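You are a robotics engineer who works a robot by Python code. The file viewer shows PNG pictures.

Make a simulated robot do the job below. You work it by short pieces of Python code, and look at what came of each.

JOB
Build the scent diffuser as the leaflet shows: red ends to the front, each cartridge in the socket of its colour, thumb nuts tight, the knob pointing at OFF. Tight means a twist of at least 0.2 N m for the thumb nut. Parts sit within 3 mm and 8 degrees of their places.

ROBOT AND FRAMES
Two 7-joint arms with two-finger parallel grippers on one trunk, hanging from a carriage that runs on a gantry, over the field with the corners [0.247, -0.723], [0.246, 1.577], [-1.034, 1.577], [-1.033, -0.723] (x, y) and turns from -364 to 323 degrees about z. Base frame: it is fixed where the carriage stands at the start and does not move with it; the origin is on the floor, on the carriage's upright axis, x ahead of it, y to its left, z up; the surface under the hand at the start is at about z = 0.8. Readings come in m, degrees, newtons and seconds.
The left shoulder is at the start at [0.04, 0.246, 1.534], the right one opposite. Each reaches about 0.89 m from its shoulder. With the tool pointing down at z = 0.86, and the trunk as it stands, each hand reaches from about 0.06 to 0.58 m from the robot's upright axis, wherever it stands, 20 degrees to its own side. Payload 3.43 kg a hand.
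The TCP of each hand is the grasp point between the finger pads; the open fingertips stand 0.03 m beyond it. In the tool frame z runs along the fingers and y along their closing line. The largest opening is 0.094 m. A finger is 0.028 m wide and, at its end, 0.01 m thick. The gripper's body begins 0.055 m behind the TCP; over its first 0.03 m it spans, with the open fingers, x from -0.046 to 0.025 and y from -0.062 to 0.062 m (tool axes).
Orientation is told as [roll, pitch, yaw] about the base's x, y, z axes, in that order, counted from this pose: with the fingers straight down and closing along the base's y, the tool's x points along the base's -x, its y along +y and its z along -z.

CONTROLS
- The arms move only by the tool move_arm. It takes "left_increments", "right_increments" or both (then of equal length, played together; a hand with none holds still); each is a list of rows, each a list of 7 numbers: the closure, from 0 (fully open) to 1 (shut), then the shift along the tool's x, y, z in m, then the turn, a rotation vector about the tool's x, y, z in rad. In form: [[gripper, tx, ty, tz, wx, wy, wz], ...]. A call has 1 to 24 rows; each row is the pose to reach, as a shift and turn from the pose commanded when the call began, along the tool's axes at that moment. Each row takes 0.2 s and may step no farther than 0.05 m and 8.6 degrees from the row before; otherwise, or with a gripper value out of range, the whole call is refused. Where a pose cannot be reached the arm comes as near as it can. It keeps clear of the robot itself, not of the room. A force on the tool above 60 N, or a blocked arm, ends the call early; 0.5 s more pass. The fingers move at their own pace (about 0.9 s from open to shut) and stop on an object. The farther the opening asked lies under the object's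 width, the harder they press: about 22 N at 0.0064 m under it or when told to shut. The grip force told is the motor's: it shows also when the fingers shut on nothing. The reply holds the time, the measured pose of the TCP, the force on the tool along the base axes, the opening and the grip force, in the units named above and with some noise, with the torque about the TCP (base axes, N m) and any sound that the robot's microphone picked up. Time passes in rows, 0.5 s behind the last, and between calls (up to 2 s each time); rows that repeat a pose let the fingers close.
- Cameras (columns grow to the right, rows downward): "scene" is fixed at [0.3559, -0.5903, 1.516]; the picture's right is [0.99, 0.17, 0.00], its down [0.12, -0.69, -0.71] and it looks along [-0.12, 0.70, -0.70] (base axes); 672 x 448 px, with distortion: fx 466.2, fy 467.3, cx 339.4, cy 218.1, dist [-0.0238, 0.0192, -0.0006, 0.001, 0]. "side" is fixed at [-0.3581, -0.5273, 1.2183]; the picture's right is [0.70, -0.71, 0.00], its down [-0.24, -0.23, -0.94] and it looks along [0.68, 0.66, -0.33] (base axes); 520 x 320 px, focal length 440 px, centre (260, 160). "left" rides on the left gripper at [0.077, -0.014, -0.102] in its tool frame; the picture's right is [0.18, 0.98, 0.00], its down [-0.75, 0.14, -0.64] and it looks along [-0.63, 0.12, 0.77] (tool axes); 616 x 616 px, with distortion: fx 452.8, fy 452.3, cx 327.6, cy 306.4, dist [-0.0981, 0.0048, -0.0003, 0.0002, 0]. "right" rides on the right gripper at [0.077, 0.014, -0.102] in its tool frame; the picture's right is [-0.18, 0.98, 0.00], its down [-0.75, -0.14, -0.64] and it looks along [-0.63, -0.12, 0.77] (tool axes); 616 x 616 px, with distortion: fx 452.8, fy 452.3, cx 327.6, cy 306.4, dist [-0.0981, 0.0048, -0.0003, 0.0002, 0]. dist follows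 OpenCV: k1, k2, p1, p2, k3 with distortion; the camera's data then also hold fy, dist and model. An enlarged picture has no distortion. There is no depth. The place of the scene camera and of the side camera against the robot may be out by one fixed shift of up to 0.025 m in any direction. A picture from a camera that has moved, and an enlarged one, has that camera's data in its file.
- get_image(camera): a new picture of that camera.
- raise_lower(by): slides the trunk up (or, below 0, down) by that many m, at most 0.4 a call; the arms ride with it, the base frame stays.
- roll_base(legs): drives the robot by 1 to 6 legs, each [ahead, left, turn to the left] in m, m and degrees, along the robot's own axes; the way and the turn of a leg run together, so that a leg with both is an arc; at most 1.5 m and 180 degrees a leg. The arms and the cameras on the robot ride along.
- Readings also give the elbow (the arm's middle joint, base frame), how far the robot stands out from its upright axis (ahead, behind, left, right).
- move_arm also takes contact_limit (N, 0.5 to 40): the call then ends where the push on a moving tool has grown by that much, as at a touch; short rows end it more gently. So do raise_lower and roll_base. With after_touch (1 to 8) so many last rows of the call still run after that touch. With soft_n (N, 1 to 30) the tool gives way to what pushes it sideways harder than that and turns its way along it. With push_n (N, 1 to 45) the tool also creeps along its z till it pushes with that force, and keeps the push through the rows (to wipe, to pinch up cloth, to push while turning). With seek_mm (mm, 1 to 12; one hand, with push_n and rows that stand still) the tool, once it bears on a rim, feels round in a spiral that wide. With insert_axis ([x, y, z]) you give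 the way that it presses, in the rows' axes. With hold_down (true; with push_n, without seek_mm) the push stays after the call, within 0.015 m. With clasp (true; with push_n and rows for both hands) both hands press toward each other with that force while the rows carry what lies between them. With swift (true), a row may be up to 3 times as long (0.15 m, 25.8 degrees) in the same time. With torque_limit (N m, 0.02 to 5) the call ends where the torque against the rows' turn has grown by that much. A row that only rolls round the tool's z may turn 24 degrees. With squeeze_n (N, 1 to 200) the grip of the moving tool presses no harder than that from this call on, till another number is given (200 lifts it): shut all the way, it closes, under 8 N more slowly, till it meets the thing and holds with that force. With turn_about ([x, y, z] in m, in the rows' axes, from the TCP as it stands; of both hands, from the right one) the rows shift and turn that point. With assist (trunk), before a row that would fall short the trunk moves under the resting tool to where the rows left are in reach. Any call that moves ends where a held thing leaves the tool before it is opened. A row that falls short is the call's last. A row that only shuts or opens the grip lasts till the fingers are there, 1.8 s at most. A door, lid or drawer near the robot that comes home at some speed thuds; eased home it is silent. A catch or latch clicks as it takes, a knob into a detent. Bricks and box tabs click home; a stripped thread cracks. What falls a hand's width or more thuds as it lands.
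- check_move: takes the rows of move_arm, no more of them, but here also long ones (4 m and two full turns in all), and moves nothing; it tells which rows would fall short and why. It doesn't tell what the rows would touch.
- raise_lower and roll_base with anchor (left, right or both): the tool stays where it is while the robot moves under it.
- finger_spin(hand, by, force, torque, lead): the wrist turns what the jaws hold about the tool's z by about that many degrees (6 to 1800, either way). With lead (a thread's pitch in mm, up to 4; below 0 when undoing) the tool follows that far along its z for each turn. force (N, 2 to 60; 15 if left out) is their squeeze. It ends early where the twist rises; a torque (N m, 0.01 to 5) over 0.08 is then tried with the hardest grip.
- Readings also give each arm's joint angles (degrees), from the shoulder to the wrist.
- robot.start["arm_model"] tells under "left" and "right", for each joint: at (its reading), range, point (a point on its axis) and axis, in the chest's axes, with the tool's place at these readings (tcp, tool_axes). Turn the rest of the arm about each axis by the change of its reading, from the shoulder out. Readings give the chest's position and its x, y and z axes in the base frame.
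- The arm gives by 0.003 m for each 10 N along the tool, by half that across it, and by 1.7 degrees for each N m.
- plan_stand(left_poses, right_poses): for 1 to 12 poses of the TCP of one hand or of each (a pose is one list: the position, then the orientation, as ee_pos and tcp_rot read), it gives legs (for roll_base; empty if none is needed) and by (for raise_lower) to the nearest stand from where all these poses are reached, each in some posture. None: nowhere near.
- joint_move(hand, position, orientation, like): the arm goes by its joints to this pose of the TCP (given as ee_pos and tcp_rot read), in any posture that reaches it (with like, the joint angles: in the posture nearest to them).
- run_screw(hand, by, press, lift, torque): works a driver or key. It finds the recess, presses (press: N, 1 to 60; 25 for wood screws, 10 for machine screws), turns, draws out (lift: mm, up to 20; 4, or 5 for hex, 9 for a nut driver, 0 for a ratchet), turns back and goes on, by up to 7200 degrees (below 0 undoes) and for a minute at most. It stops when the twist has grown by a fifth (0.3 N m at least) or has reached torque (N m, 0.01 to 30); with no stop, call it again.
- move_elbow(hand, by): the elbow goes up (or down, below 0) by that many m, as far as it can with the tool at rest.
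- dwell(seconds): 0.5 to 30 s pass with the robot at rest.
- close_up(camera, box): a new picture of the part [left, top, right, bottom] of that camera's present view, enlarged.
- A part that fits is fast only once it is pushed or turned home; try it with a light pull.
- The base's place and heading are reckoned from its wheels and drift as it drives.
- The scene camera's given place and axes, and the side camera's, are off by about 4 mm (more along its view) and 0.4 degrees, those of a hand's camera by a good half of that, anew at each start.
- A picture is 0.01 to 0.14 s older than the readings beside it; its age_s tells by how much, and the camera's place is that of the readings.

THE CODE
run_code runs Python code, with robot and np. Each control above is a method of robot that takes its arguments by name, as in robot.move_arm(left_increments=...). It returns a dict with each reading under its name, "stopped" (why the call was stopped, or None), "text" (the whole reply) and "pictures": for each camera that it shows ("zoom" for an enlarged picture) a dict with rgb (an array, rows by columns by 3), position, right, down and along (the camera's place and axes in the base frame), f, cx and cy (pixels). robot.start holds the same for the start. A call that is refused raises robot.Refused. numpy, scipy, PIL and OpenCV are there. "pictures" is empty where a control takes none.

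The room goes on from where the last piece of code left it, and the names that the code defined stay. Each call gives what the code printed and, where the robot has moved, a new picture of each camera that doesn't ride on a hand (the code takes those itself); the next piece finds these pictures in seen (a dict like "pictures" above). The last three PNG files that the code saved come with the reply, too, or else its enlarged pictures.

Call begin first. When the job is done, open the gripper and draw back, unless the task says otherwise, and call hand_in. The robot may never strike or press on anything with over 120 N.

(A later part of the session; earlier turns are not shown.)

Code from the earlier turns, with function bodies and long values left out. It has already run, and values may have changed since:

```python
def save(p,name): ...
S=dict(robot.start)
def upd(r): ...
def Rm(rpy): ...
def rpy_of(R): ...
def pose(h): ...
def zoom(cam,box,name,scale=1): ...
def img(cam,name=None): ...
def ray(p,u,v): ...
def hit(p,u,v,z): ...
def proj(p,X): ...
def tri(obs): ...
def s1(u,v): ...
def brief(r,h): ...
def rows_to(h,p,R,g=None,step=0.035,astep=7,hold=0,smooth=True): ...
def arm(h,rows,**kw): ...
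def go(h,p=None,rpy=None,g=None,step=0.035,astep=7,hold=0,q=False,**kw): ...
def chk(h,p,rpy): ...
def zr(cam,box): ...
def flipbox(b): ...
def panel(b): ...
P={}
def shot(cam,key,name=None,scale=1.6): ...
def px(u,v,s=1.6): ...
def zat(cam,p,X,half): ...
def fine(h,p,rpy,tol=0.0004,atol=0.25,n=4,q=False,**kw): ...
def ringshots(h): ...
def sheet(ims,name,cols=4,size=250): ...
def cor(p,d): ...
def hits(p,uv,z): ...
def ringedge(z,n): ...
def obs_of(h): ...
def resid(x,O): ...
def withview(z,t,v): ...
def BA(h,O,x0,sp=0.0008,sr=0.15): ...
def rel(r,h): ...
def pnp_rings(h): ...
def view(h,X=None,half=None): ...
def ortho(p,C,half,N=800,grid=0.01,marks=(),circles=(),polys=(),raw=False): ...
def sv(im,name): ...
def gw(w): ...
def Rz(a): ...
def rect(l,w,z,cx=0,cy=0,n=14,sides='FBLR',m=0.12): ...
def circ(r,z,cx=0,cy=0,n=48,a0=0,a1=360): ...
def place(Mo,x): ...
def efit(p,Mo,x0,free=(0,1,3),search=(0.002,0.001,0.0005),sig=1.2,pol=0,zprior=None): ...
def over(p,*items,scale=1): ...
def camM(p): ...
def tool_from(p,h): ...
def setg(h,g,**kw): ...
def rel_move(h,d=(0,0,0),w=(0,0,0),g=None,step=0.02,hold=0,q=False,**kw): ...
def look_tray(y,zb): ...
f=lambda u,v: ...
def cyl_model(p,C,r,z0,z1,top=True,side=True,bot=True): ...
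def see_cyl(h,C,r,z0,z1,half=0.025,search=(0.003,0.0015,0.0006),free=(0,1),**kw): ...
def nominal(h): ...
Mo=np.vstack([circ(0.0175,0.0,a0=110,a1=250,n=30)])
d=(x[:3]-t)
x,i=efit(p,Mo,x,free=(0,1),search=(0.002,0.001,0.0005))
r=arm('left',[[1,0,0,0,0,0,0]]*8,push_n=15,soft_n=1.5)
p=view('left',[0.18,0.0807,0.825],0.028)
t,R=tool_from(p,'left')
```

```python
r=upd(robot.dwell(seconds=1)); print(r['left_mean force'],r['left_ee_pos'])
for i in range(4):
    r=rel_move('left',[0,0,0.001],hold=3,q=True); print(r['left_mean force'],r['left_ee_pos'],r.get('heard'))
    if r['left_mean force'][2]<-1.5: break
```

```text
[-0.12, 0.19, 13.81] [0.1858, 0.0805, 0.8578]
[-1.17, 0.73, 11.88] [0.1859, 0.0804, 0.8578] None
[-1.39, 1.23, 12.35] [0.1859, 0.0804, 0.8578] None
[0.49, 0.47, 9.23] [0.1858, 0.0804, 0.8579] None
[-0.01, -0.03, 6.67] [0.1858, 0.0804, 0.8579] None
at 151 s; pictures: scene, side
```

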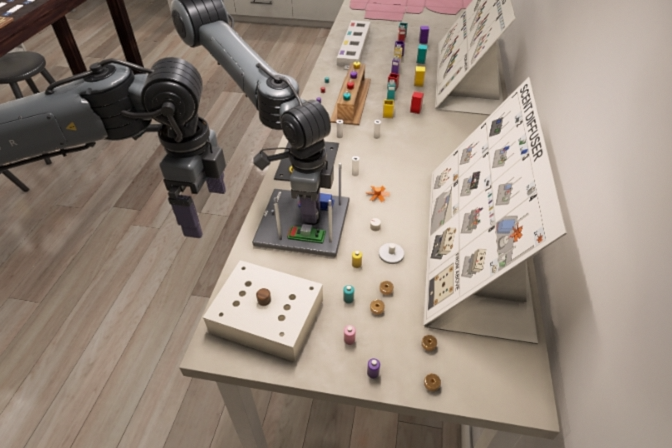

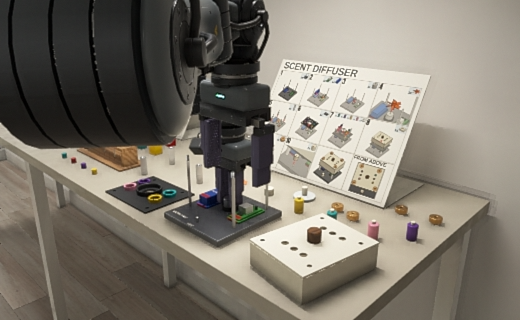

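```python
for i in range(6):
    r=rel_move('left',[0,0,0.001],hold=3,q=True); print(r['left_mean force'],r['left_ee_pos'],r.get('heard'))
    if r['left_mean force'][2]<-1.5 or r['left_ee_pos'][2]>0.8600: break
p=view('left',[0.18,0.0807,0.825],0.028); sv(p['rgb'],'a.png')
```

```text
[0.53, -0.61, 4.05] [0.1858, 0.0804, 0.8579] None
[0.96, -1.0, 2.16] [0.1864, 0.0818, 0.8584] None
[0.82, -1.6, -0.15] [0.1863, 0.0823, 0.8584] None
[0.41, -0.53, -0.37] [0.1847, 0.0832, 0.8598] None
[2.07, 0.1, -1.16] [0.1854, 0.0814, 0.8597] None
[2.47, -0.94, -1.09] [0.1848, 0.0819, 0.8624] None
at 157 s; pictures: scene, side, a.png
```

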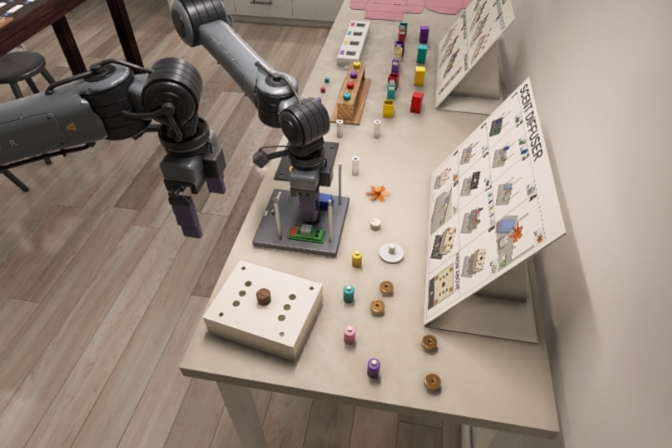

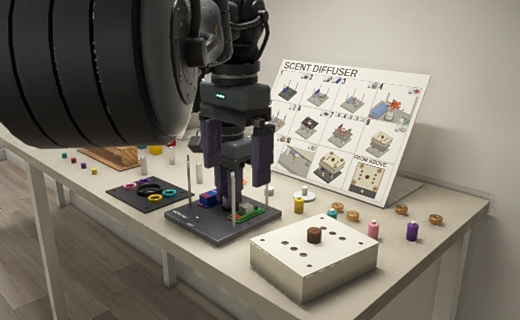

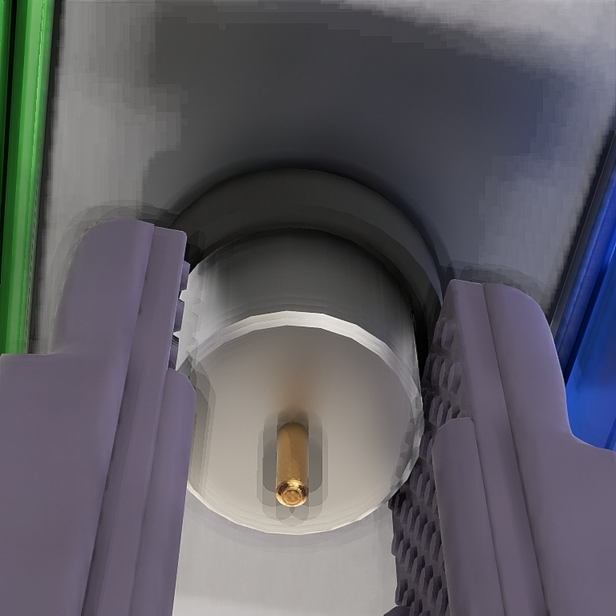

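```python
rel_move('left',[0.0007,-0.0005,0],q=True)
r=arm('left',[[1,0,0,0,0,0,0]]*8,push_n=8,soft_n=1.5); brief(r,'left')
rel_move('left',[0,0,0.002],q=True)
r=setg('left',gw(0.034)); brief(r,'left')
rel_move('left',[0,0,0.035],step=0.01,q=True)
P['ms1']=view('left',[0.1858,0.0807,0.835],0.025)
rel_move('left',[0,0,0.085],step=0.03,q=True)
go('left',[0.19,0.085,0.985],[0,0,-90],q=True)
P['ms2']=view('left',[0.1858,0.0807,0.835],0.025)
sv(np.hstack([P['ms1']['rgb'],P['ms2']['rgb']]),'a.png'); zoom('scene',[285,195,340,235],'b.png',1.3);
```

```text
left pos [0.1842, 0.0822, 0.8583] rot [0.0, -0.2, 0.1] F [0.7, 1.5, 7.2] T [0.0, -0.03, -0.01] w 0.0256 gf 22.0 stop None t 159.2
left pos [0.1828, 0.0819, 0.858] rot [0.0, -0.2, 0.1] F [-0.7, -0.6, 0.4] T [0.01, 0.0, -0.01] w 0.0336 gf 0.0 stop None t 160.6
at 165 s; pictures: scene, side, a.png, b.png
```

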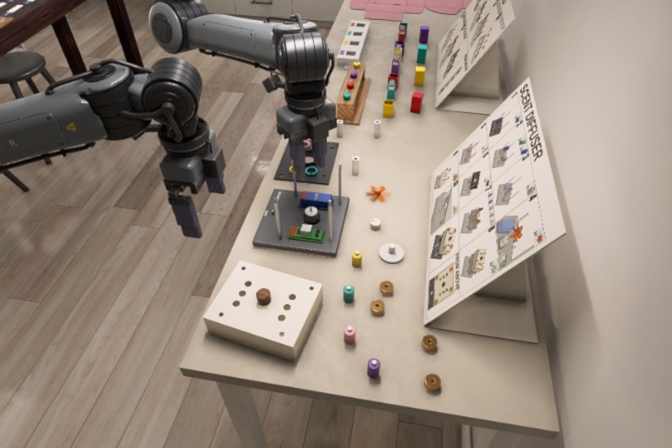

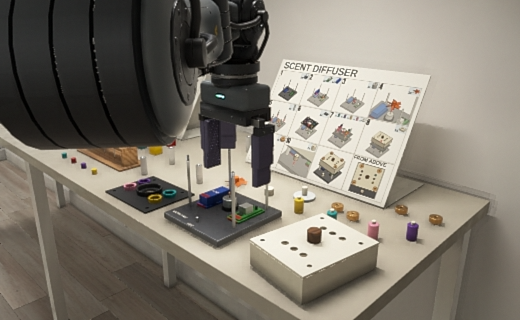

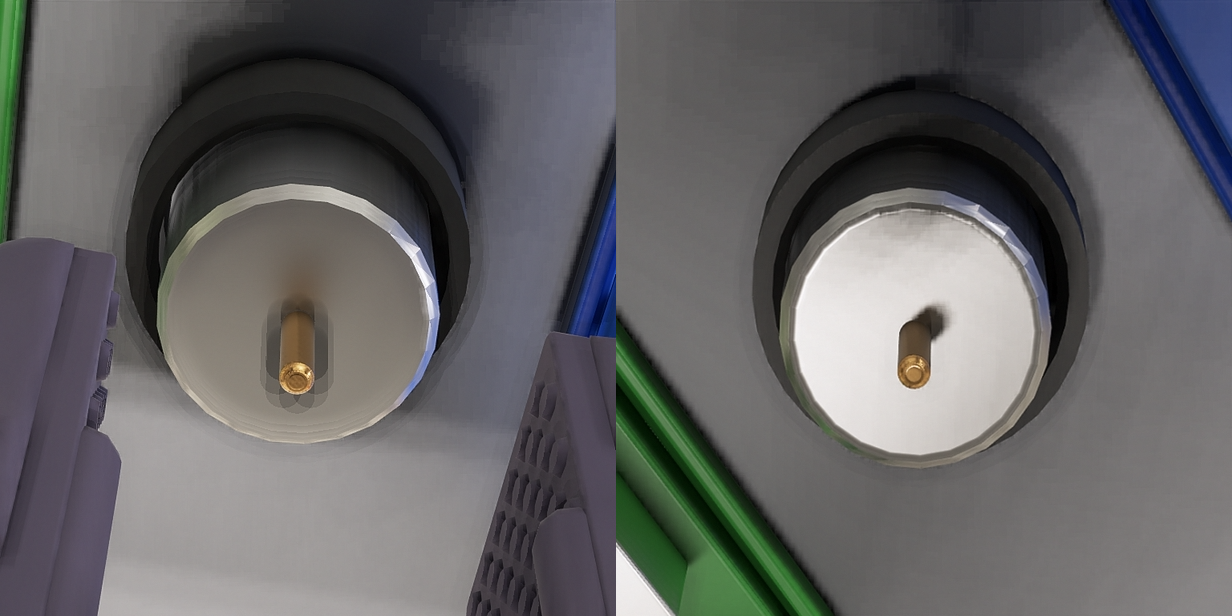

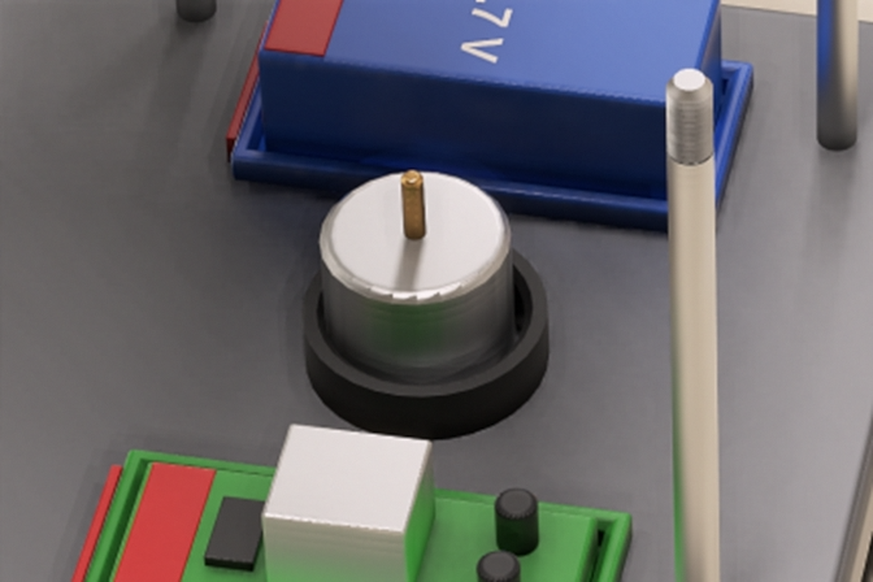

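```python
print(tri([(P['ms1'],296,378),(P['ms2'],298,372)]),tri([(P['ms1'],298,325),(P['ms2'],299,335)]))
fc=np.array([0.3108,0.1987,0.8])
go('left',[0.30,0.19,0.985],[0,0,0],g=gw(0.028),q=True)
go('left',[*fc[:2],0.90],[0,0,0],q=True)
go('left',[*fc[:2],0.856],[0,0,0],step=0.015)
p=view('left',fc+[0,0,0.008],0.02); t,R=tool_from(p,'left'); print(t)
sv(np.hstack([ortho(p,[*fc[:2],0.8],0.016,N=616,grid=0.004),ortho(p,[*fc[:2],0.814],0.016,N=616,grid=0.004)]),'a.png')
```

```text
(array([0.18614885, 0.08052582, 0.84689711]), [0.0003, 0.0003]) (array([0.1860279 , 0.08060566, 0.83670296]), [0.0003, 0.0003])
left pos [0.3103, 0.198, 0.857] rot [0.3, -0.1, 0.0] F [0.7, 0.1, 0.1] T [-0.03, -0.01, 0.02] w 0.0278 gf 0.1 stop None t 169.2
[0.30925973 0.19721554 0.85623306]
at 169 s; pictures: scene, side, a.png
```

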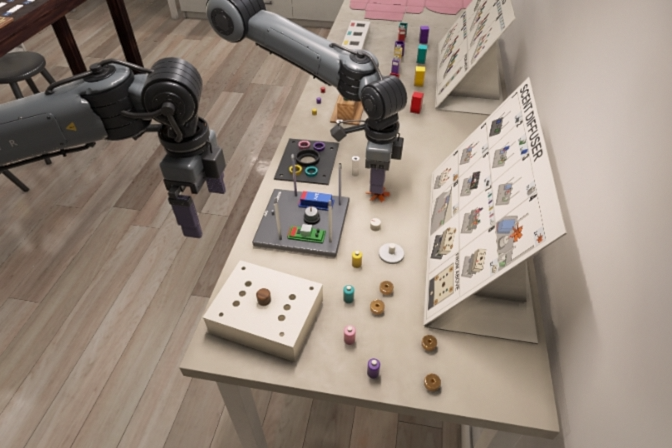

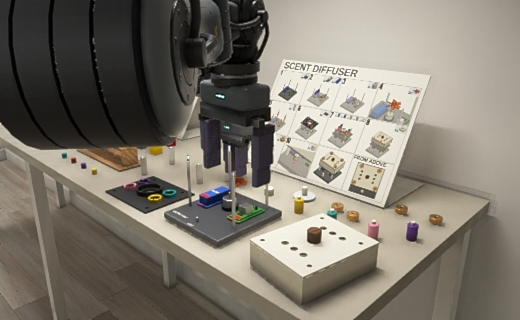

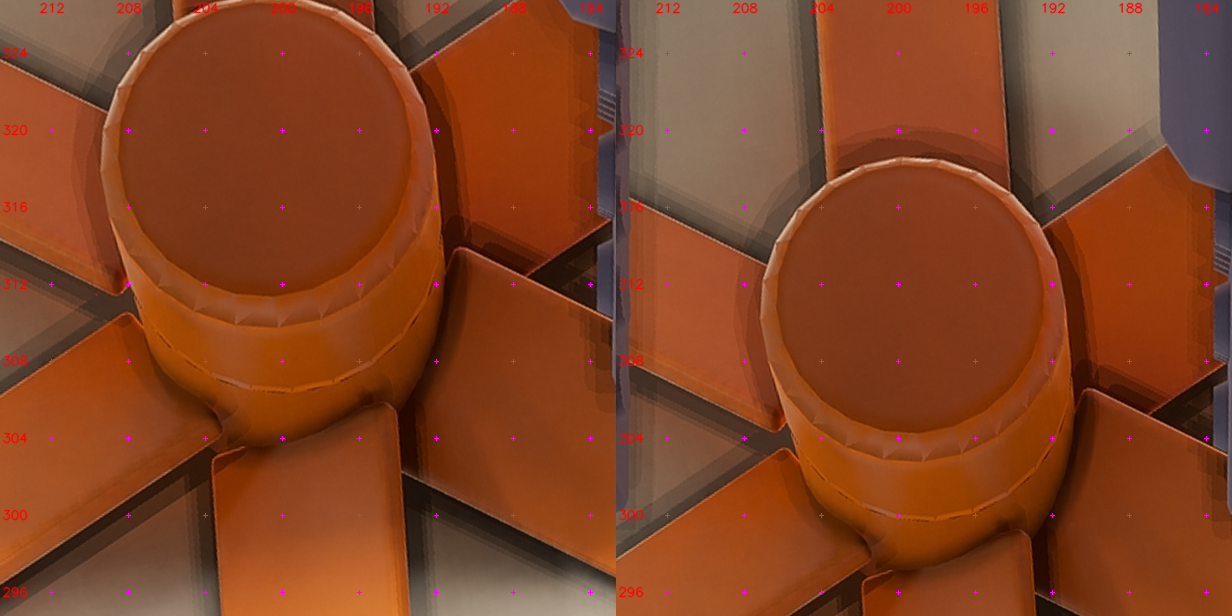

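```python
rel_move('left',[0.0014,0.002,-0.009],step=0.005,q=True)
rel_move('left',[0,0,-0.0085],step=0.001,contact_limit=1.5)
p=view('left',fc+[0,0,0.008],0.024); t,R=tool_from(p,'left'); print(t)
Mh=circ(0.0079,0,n=40,a0=-100,a1=100)
x,i=efit(p,Mh,[0.311,0.1993,0.8145,0],free=(0,1)); print(x,i,(x[:3]-t)*1e3)
sv(np.hstack([over(p,(Mh,x)),ortho(p,[*fc[:2],0.8145],0.016,N=616,grid=0.004)]),'a.png')
zoom('scene',[357,172,397,207],'b.png',1.3);
```

```text
left pos [0.3106, 0.2005, 0.8384] rot [-0.2, -0.2, 0.0] F [-0.2, 0.2, 0.6] T [0.01, 0.01, 0.01] w 0.0278 gf 0.0 stop None t 172.1
[0.30907181 0.19958623 0.83881331]
[0.30972024 0.19845121 0.8145     0.        ] {'med': 0.017, 'inl': 0.82} [  0.64842742  -1.13501383 -24.31331084]
at 172 s; pictures: scene, side, a.png, b.png
```

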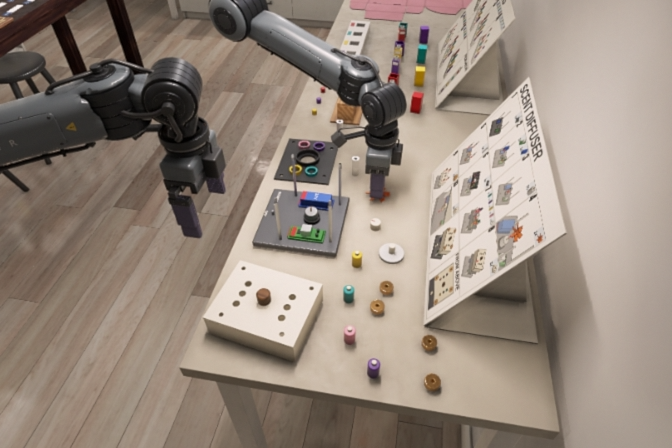

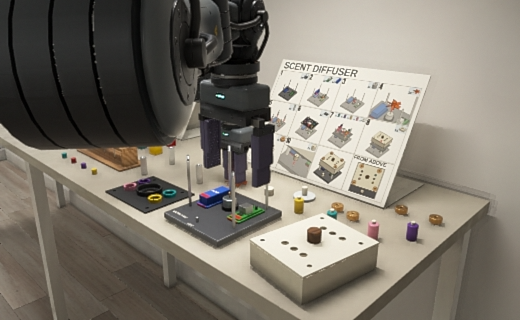

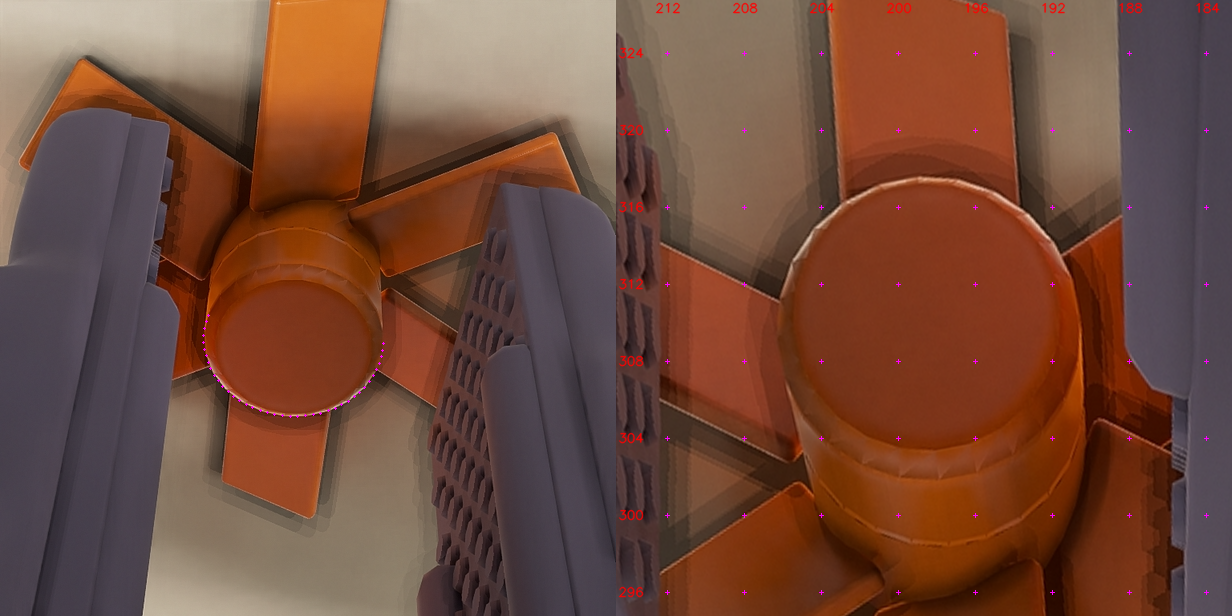

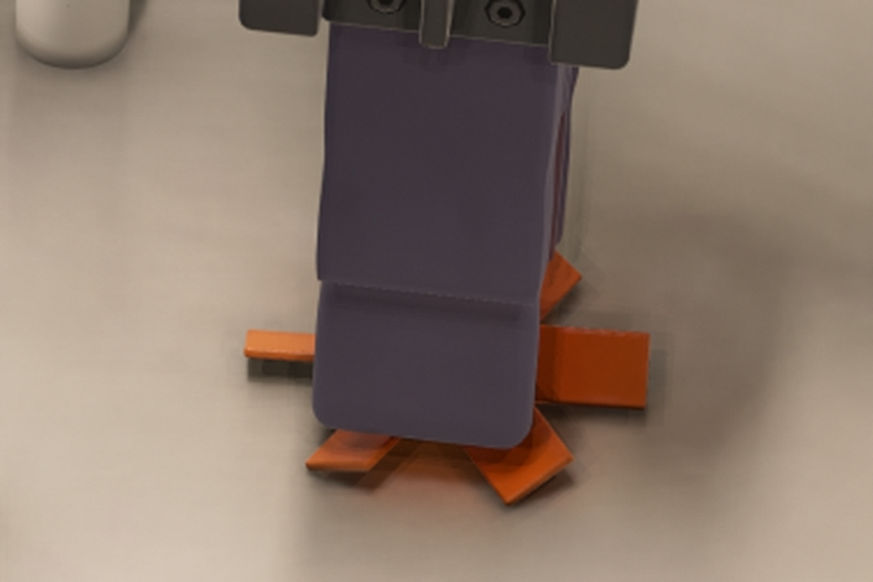

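```python
rel_move('left',[0.0003,-0.0009,-0.0017],step=0.0006,contact_limit=1.5)
r=setg('left',1.0); brief(r,'left')
p=view('left',fc+[0,0,0.008],0.03); t,R=tool_from(p,'left'); print(t); P['fan_g']=p
Mh=circ(0.0079,0,n=30,a0=-50,a1=60)
x,i=efit(p,Mh,[0.310,0.1985,0.8145,0],free=(0,1)); print(x,i,(x[:3]-t)*1e3)
A=over(p,(Mh,x))
rel_move('left',[0,0,0.02],step=0.007)
p2=view('left',fc+[0,0,0.028],0.03)
sv(np.hstack([A,p2['rgb']]),'a.png')
zoom('scene',[357,165,397,200],'b.png',1.3);
```

```text
left pos [0.3124, 0.2, 0.837] rot [-0.2, -0.2, 0.0] F [-0.1, 0.2, 0.2] T [-0.02, 0.04, -0.02] w 0.0278 gf 0.0 stop None t 173.2
left pos [0.3122, 0.201, 0.8361] rot [-0.2, -0.2, 0.0] F [0.1, -0.4, 0.9] T [0.02, -0.02, -0.02] w 0.0149 gf 21.3 stop None t 173.9
[0.31243904 0.20077863 0.83740138]
[0.31234388 0.20060072 0.8145     0.        ] {'med': 0.029, 'inl': 0.57} [ -0.09515651  -0.17790889 -22.90137676]
left pos [0.3106, 0.2009, 0.8577] rot [-0.2, -0.2, 0.0] F [-0.3, 0.1, 0.2] T [0.02, 0.02, 0.04] w 0.0149 gf 22.1 stop None t 174.9
at 175 s; pictures: scene, side, a.png, b.png
```

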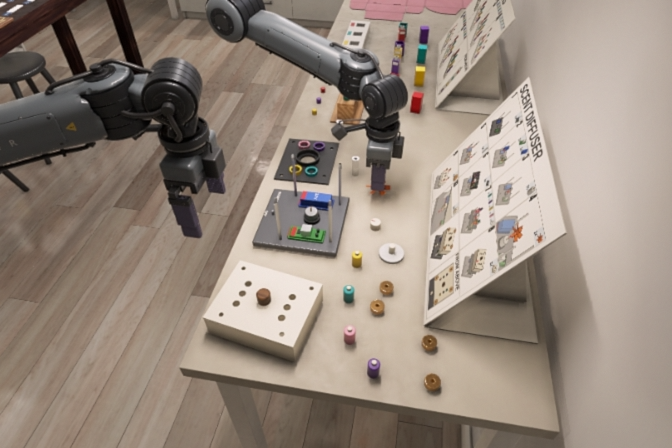

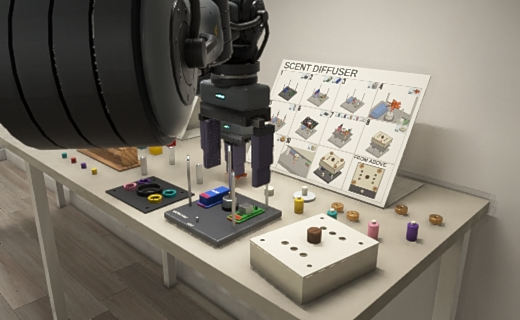

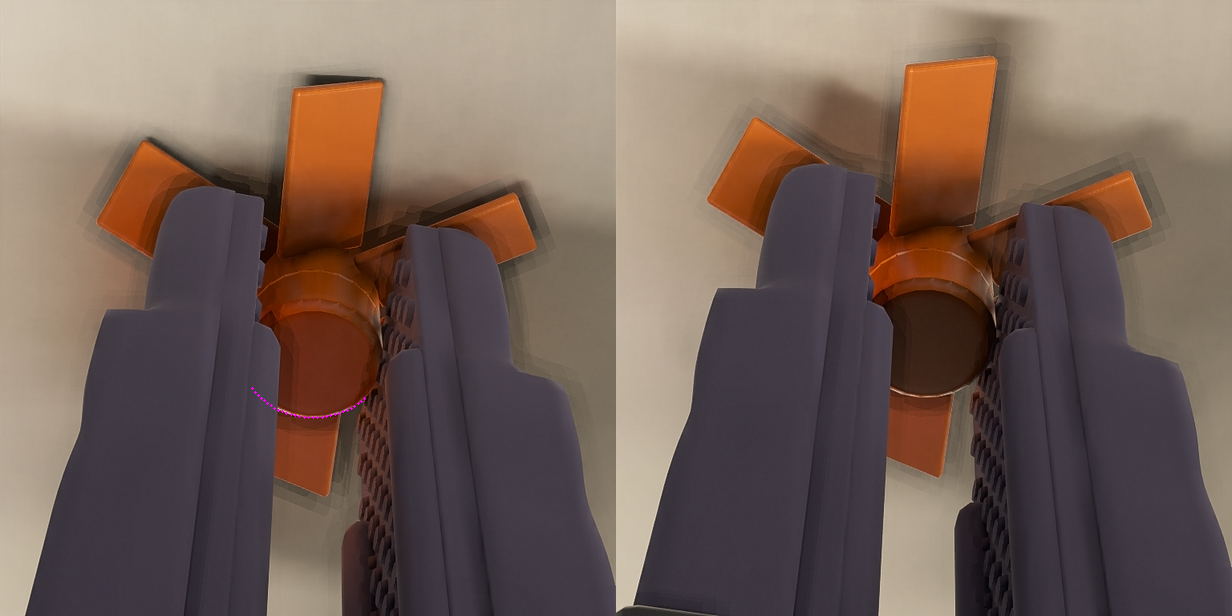

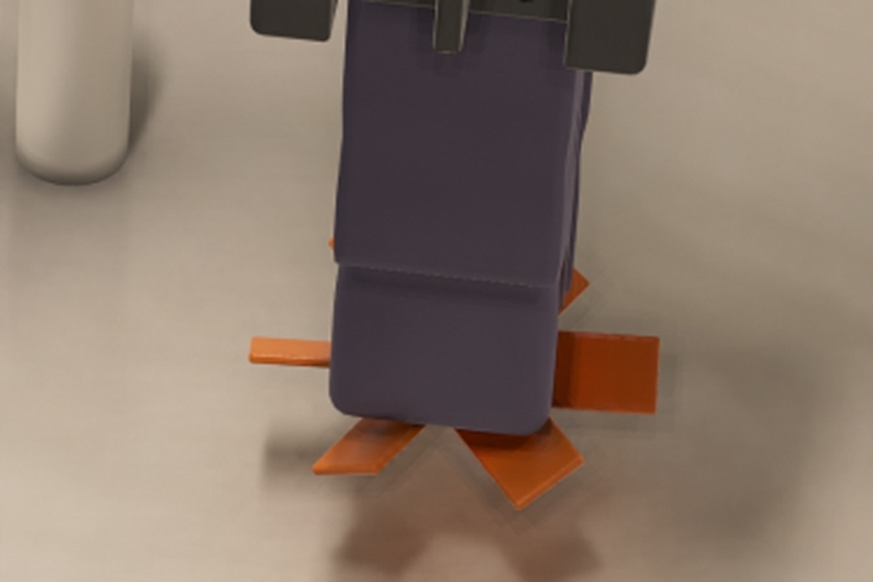

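```python
go('right',[0.17,-0.22,1.0],[0,0,0]); print(S['right_elbow'])
go('left',[0.30,0.19,0.98],[0,0,0],q=True)
go('left',[0.1861,0.0805,0.98],[0,0,0],q=True)
go('left',[0.1861,0.0805,0.91],[0,0,0],step=0.02,q=True)
rel_move('left',np.array([0.1861,0.0805,0.889])-S['left_ee_pos'],step=0.004,contact_limit=2)
p=view('left',[0.183,0.0805,0.84],0.03); t,R=tool_from(p,'left'); print(t,rpy_of(R))
Mm=np.vstack([circ(0.0133,0.8362-0.8147,a0=115,a1=245,n=36)])
x,i=efit(p,Mm,[0.1861,0.0805,0.8147,0],free=(0,1),search=(0.0015,0.001,0.0005)); print(x,i,(x[:3]-t)*1e3)
sv(np.hstack([over(p,(Mm,x)),ortho(p,[0.183,0.0805,0.8367],0.022,N=616,grid=0.005)]),'a.png')
zoom('scene',[288,185,336,225],'b.png',1.3); zoom('side',[205,178,257,216],'c.png',1.6);
```

```text
right pos [0.116, -0.1598, 1.0012] rot [0.3, 0.2, -0.3] F [-0.1, -0.7, 0.3] T [0.03, 0.02, -0.03] w 0.094 gf 0.0 stop None t 176.8
    right hand out of reach, approached as far as the arm can row 4 (row 4: the arm would meet the robot's body; short by 0.02 m and 0.0 degrees)
[-0.2443, -0.1721, 1.1518]
left pos [0.1842, 0.0806, 0.8878] rot [-0.2, 0.1, 0.0] F [-0.3, -0.5, -0.1] T [-0.01, -0.02, 0.0] w 0.0149 gf 21.9 stop None t 182.6
[0.18645336 0.08083752 0.88910306] [-0.13723167 -0.02807309 -0.01348168]
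[0.18665718 0.08055779 0.8147     0.        ] {'med': 0.077, 'inl': 0.5} [  0.20381621  -0.27973643 -74.40306327]
at 183 s; pictures: scene, side, a.png, b.png, c.png
```

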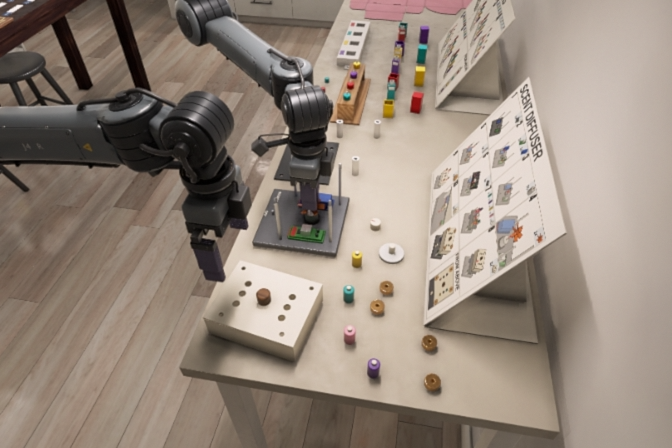

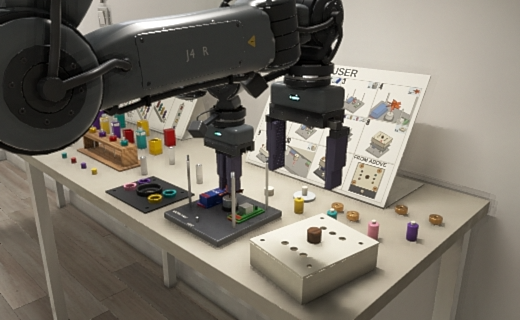

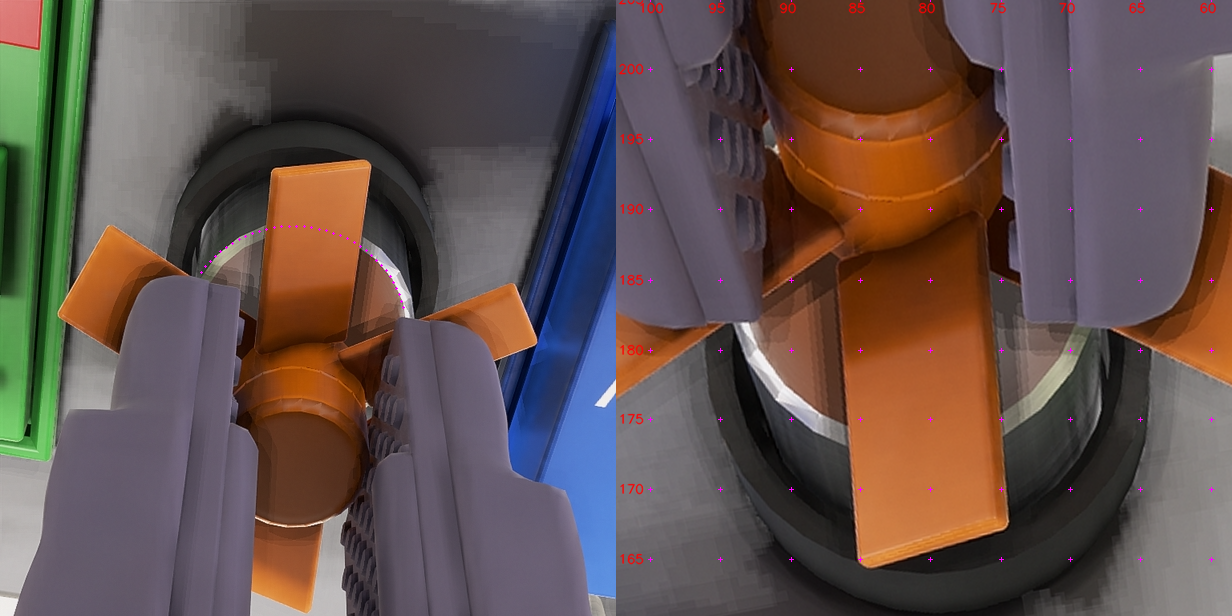

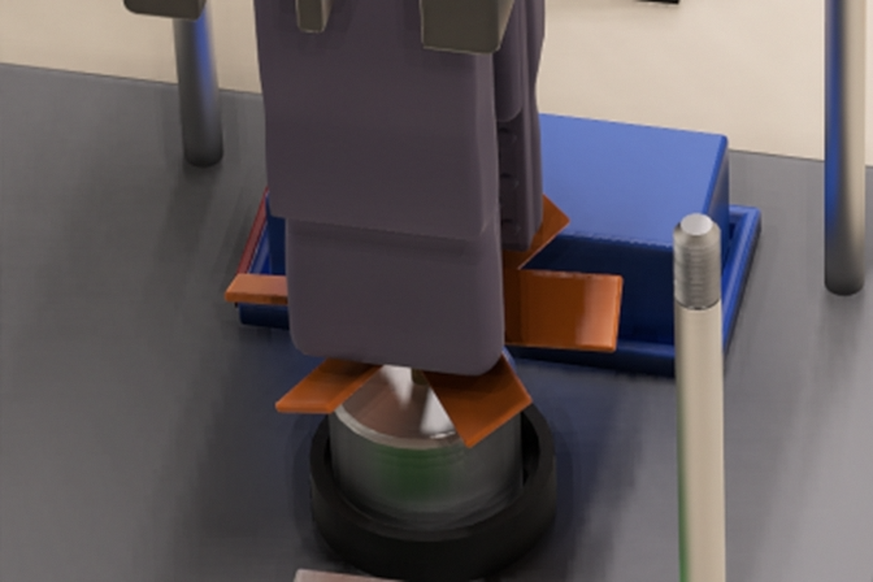

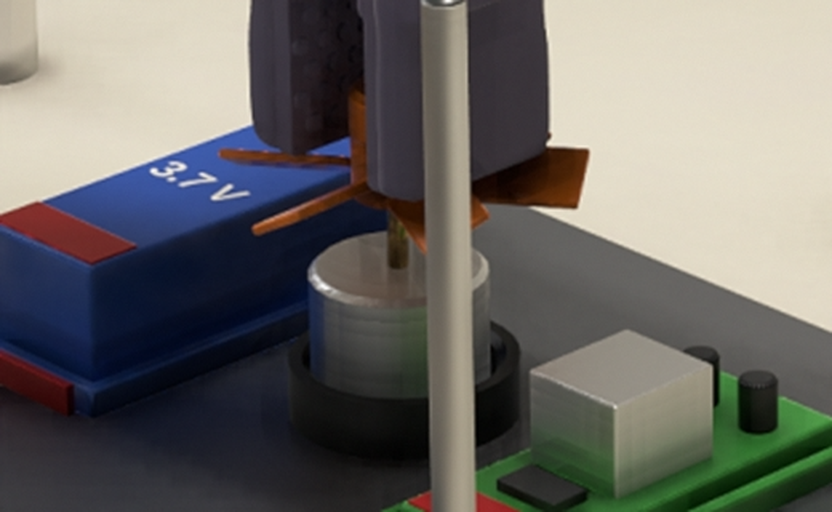

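```python
def fan_look():
    global x
    p=view('left',[0.183,0.0805,0.84],0.03); t,R=tool_from(p,'left')
    x,i=efit(p,Mm,x,free=(0,1),search=(0.0015,0.001,0.0005)); print('tool',t,x,i,(x[:3]-t)*1e3)
    sv(np.hstack([over(p,(Mm,x)),ortho(p,[0.183,0.0805,0.8367],0.022,N=616,grid=0.005)]),'a.png')
    zoom('scene',[288,185,336,225],'b.png',1.3); zoom('side',[205,178,257,216],'c.png',1.6);
rel_move('left',[0,0,-0.012],step=0.0007,contact_limit=2.5)
fan_look()
```

```text
left pos [0.1855, 0.0801, 0.8862] rot [-0.1, 0.1, 0.0] F [0.4, 0.4, 0.2] T [0.03, 0.01, 0.02] w 0.0149 gf 22.3 stop stopped in row 6 (left hand): the force on the tool changed by as much as was asked; the commanded pose now lies on the row's line, as far along as the tool got t 184.3
    stopped in row 6 (left hand) the force on the tool changed by as much as was asked; the commanded pose now lies on the row's line, as far along as the tool got
tool [0.18383996 0.08019749 0.88782982] [0.18527711 0.08028001 0.8147     0.        ] {'med': 0.112, 'inl': 0.42} [  1.43714917   0.08251871 -73.12982111]
at 184 s; pictures: scene, side, a.png, b.png, c.png
```

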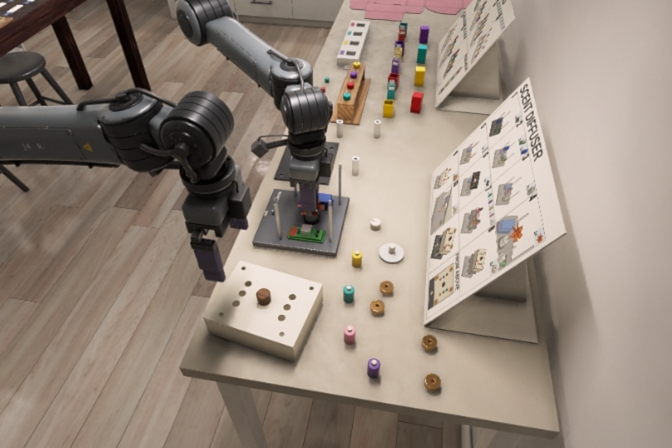

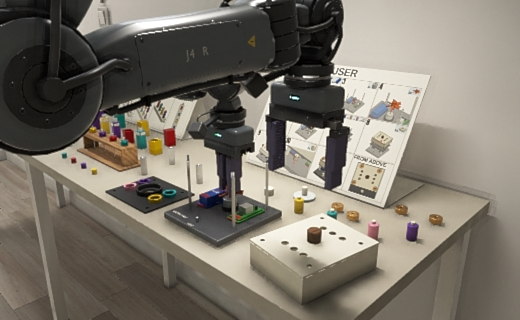

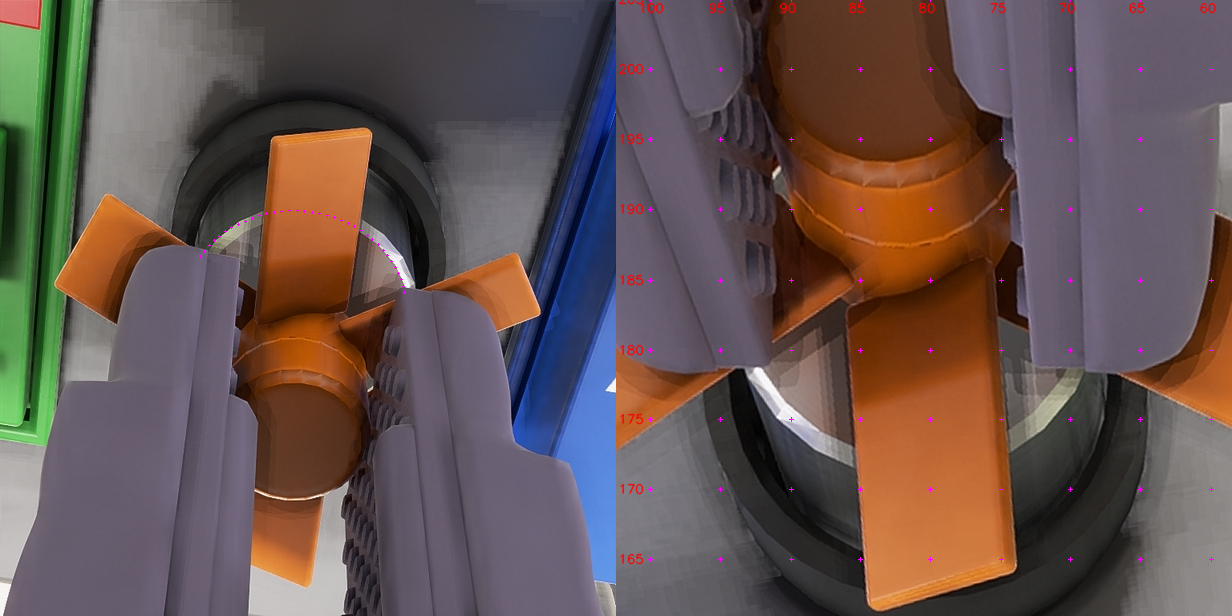

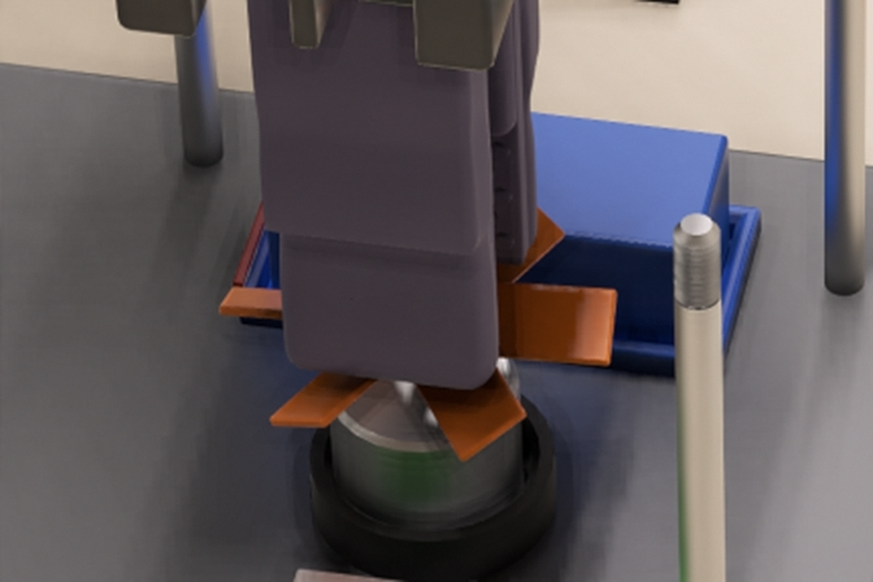

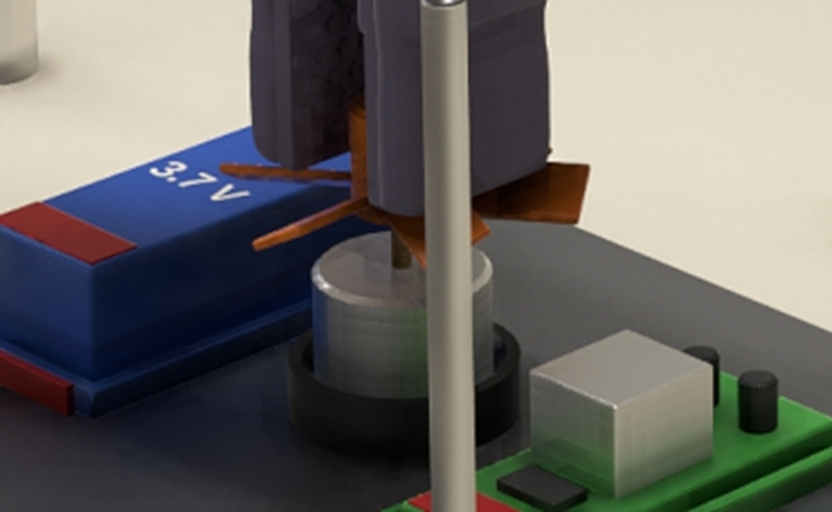

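```python
r=arm('left',[[1,0,0,0,0,0,0]]*8,push_n=5,soft_n=1.0); brief(r,'left'); print(r.get('left_mean force'))
fan_look()
```

```text
left pos [0.1862, 0.0805, 0.8789] rot [-0.1, 0.1, 0.0] F [-1.0, 0.9, 6.1] T [0.08, 0.05, 0.0] w 0.0149 gf 22.2 stop None t 186.2
    heard snap
[-0.28, 0.42, 1.98]
tool [0.18559324 0.07978776 0.87924653] [0.18594914 0.07971172 0.8147     0.        ] {'med': 0.065, 'inl': 0.44} [  0.35589455  -0.07603998 -64.54652575]
at 186 s; pictures: scene, side, a.png, b.png, c.png
```

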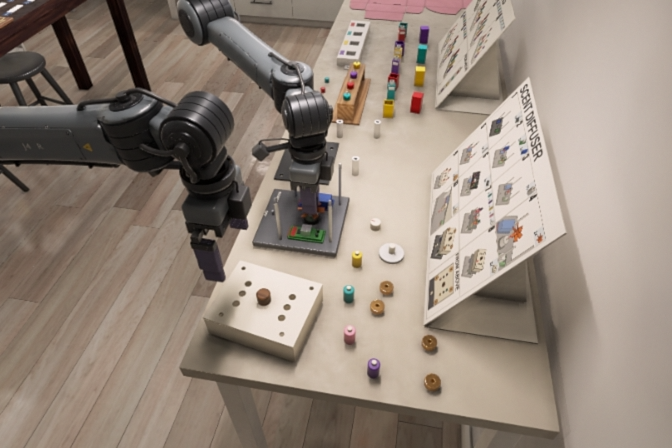

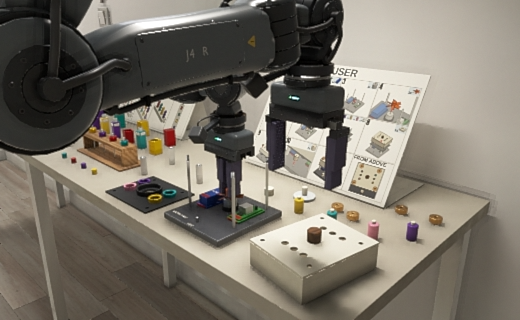

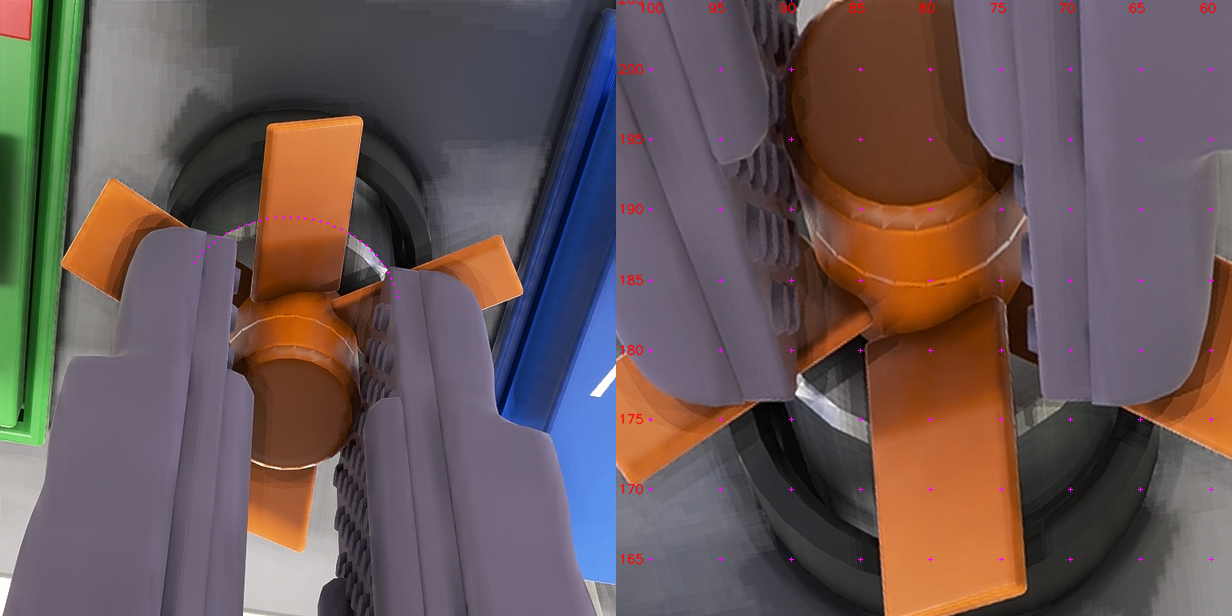

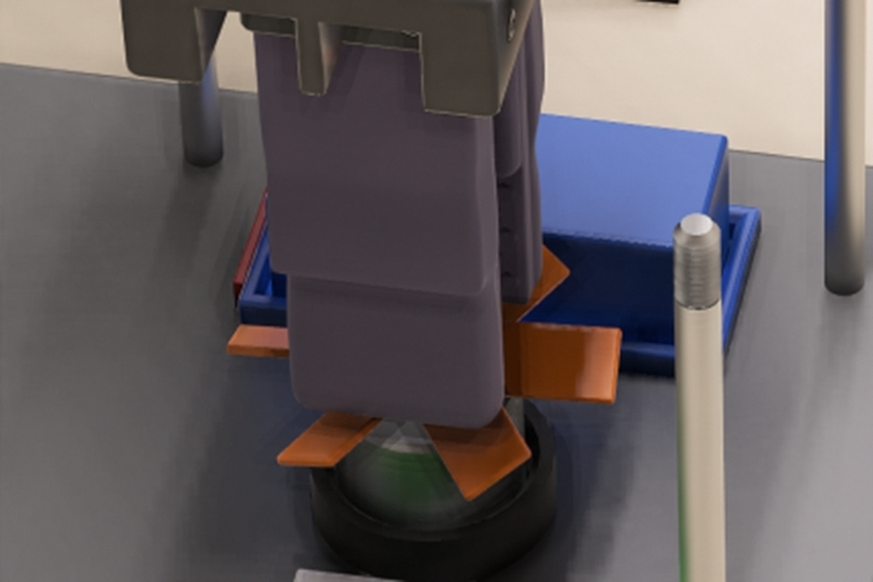

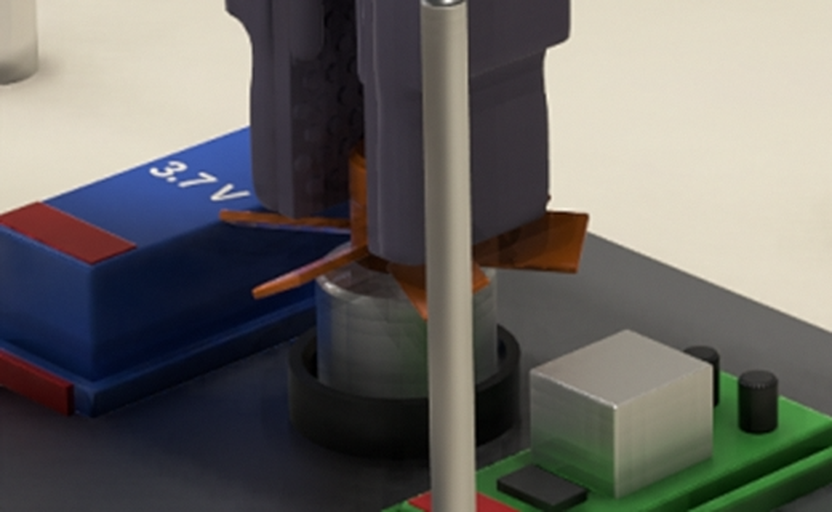

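```python
r=arm('left',[[1,0,0,0,0,0,0]]*6,push_n=10,soft_n=1.0); brief(r,'left')
rel_move('left',[-0.0002,0.0005,0.003],hold=2)
r=setg('left',gw(0.026)); brief(r,'left')
rel_move('left',[0,0,0.02],step=0.007,q=True)
rel_move('left',[0,0,0.08],step=0.03,q=True)
p=view('left',[0.186,0.0805,0.84],0.035); sv(p['rgb'],'a.png')
zoom('scene',[288,185,336,225],'b.png',1.3); zoom('side',[205,178,257,216],'c.png',1.6);
```

```text
left pos [0.1862, 0.0806, 0.8789] rot [-0.2, 0.0, 0.0] F [-1.4, -0.2, 10.4] T [0.04, 0.0, -0.01] w 0.0149 gf 22.4 stop None t 187.6
left pos [0.1859, 0.0809, 0.879] rot [0.0, -0.1, -0.1] F [0.3, -1.1, 2.0] T [0.03, -0.03, 0.0] w 0.0149 gf 22.4 stop None t 188.3
left pos [0.1842, 0.0813, 0.8779] rot [0.0, -0.1, -0.1] F [-0.1, -0.6, 3.8] T [0.01, 0.0, -0.03] w 0.0258 gf 0.0 stop None t 189.1
at 191 s; pictures: scene, side, a.png, b.png, c.png
```

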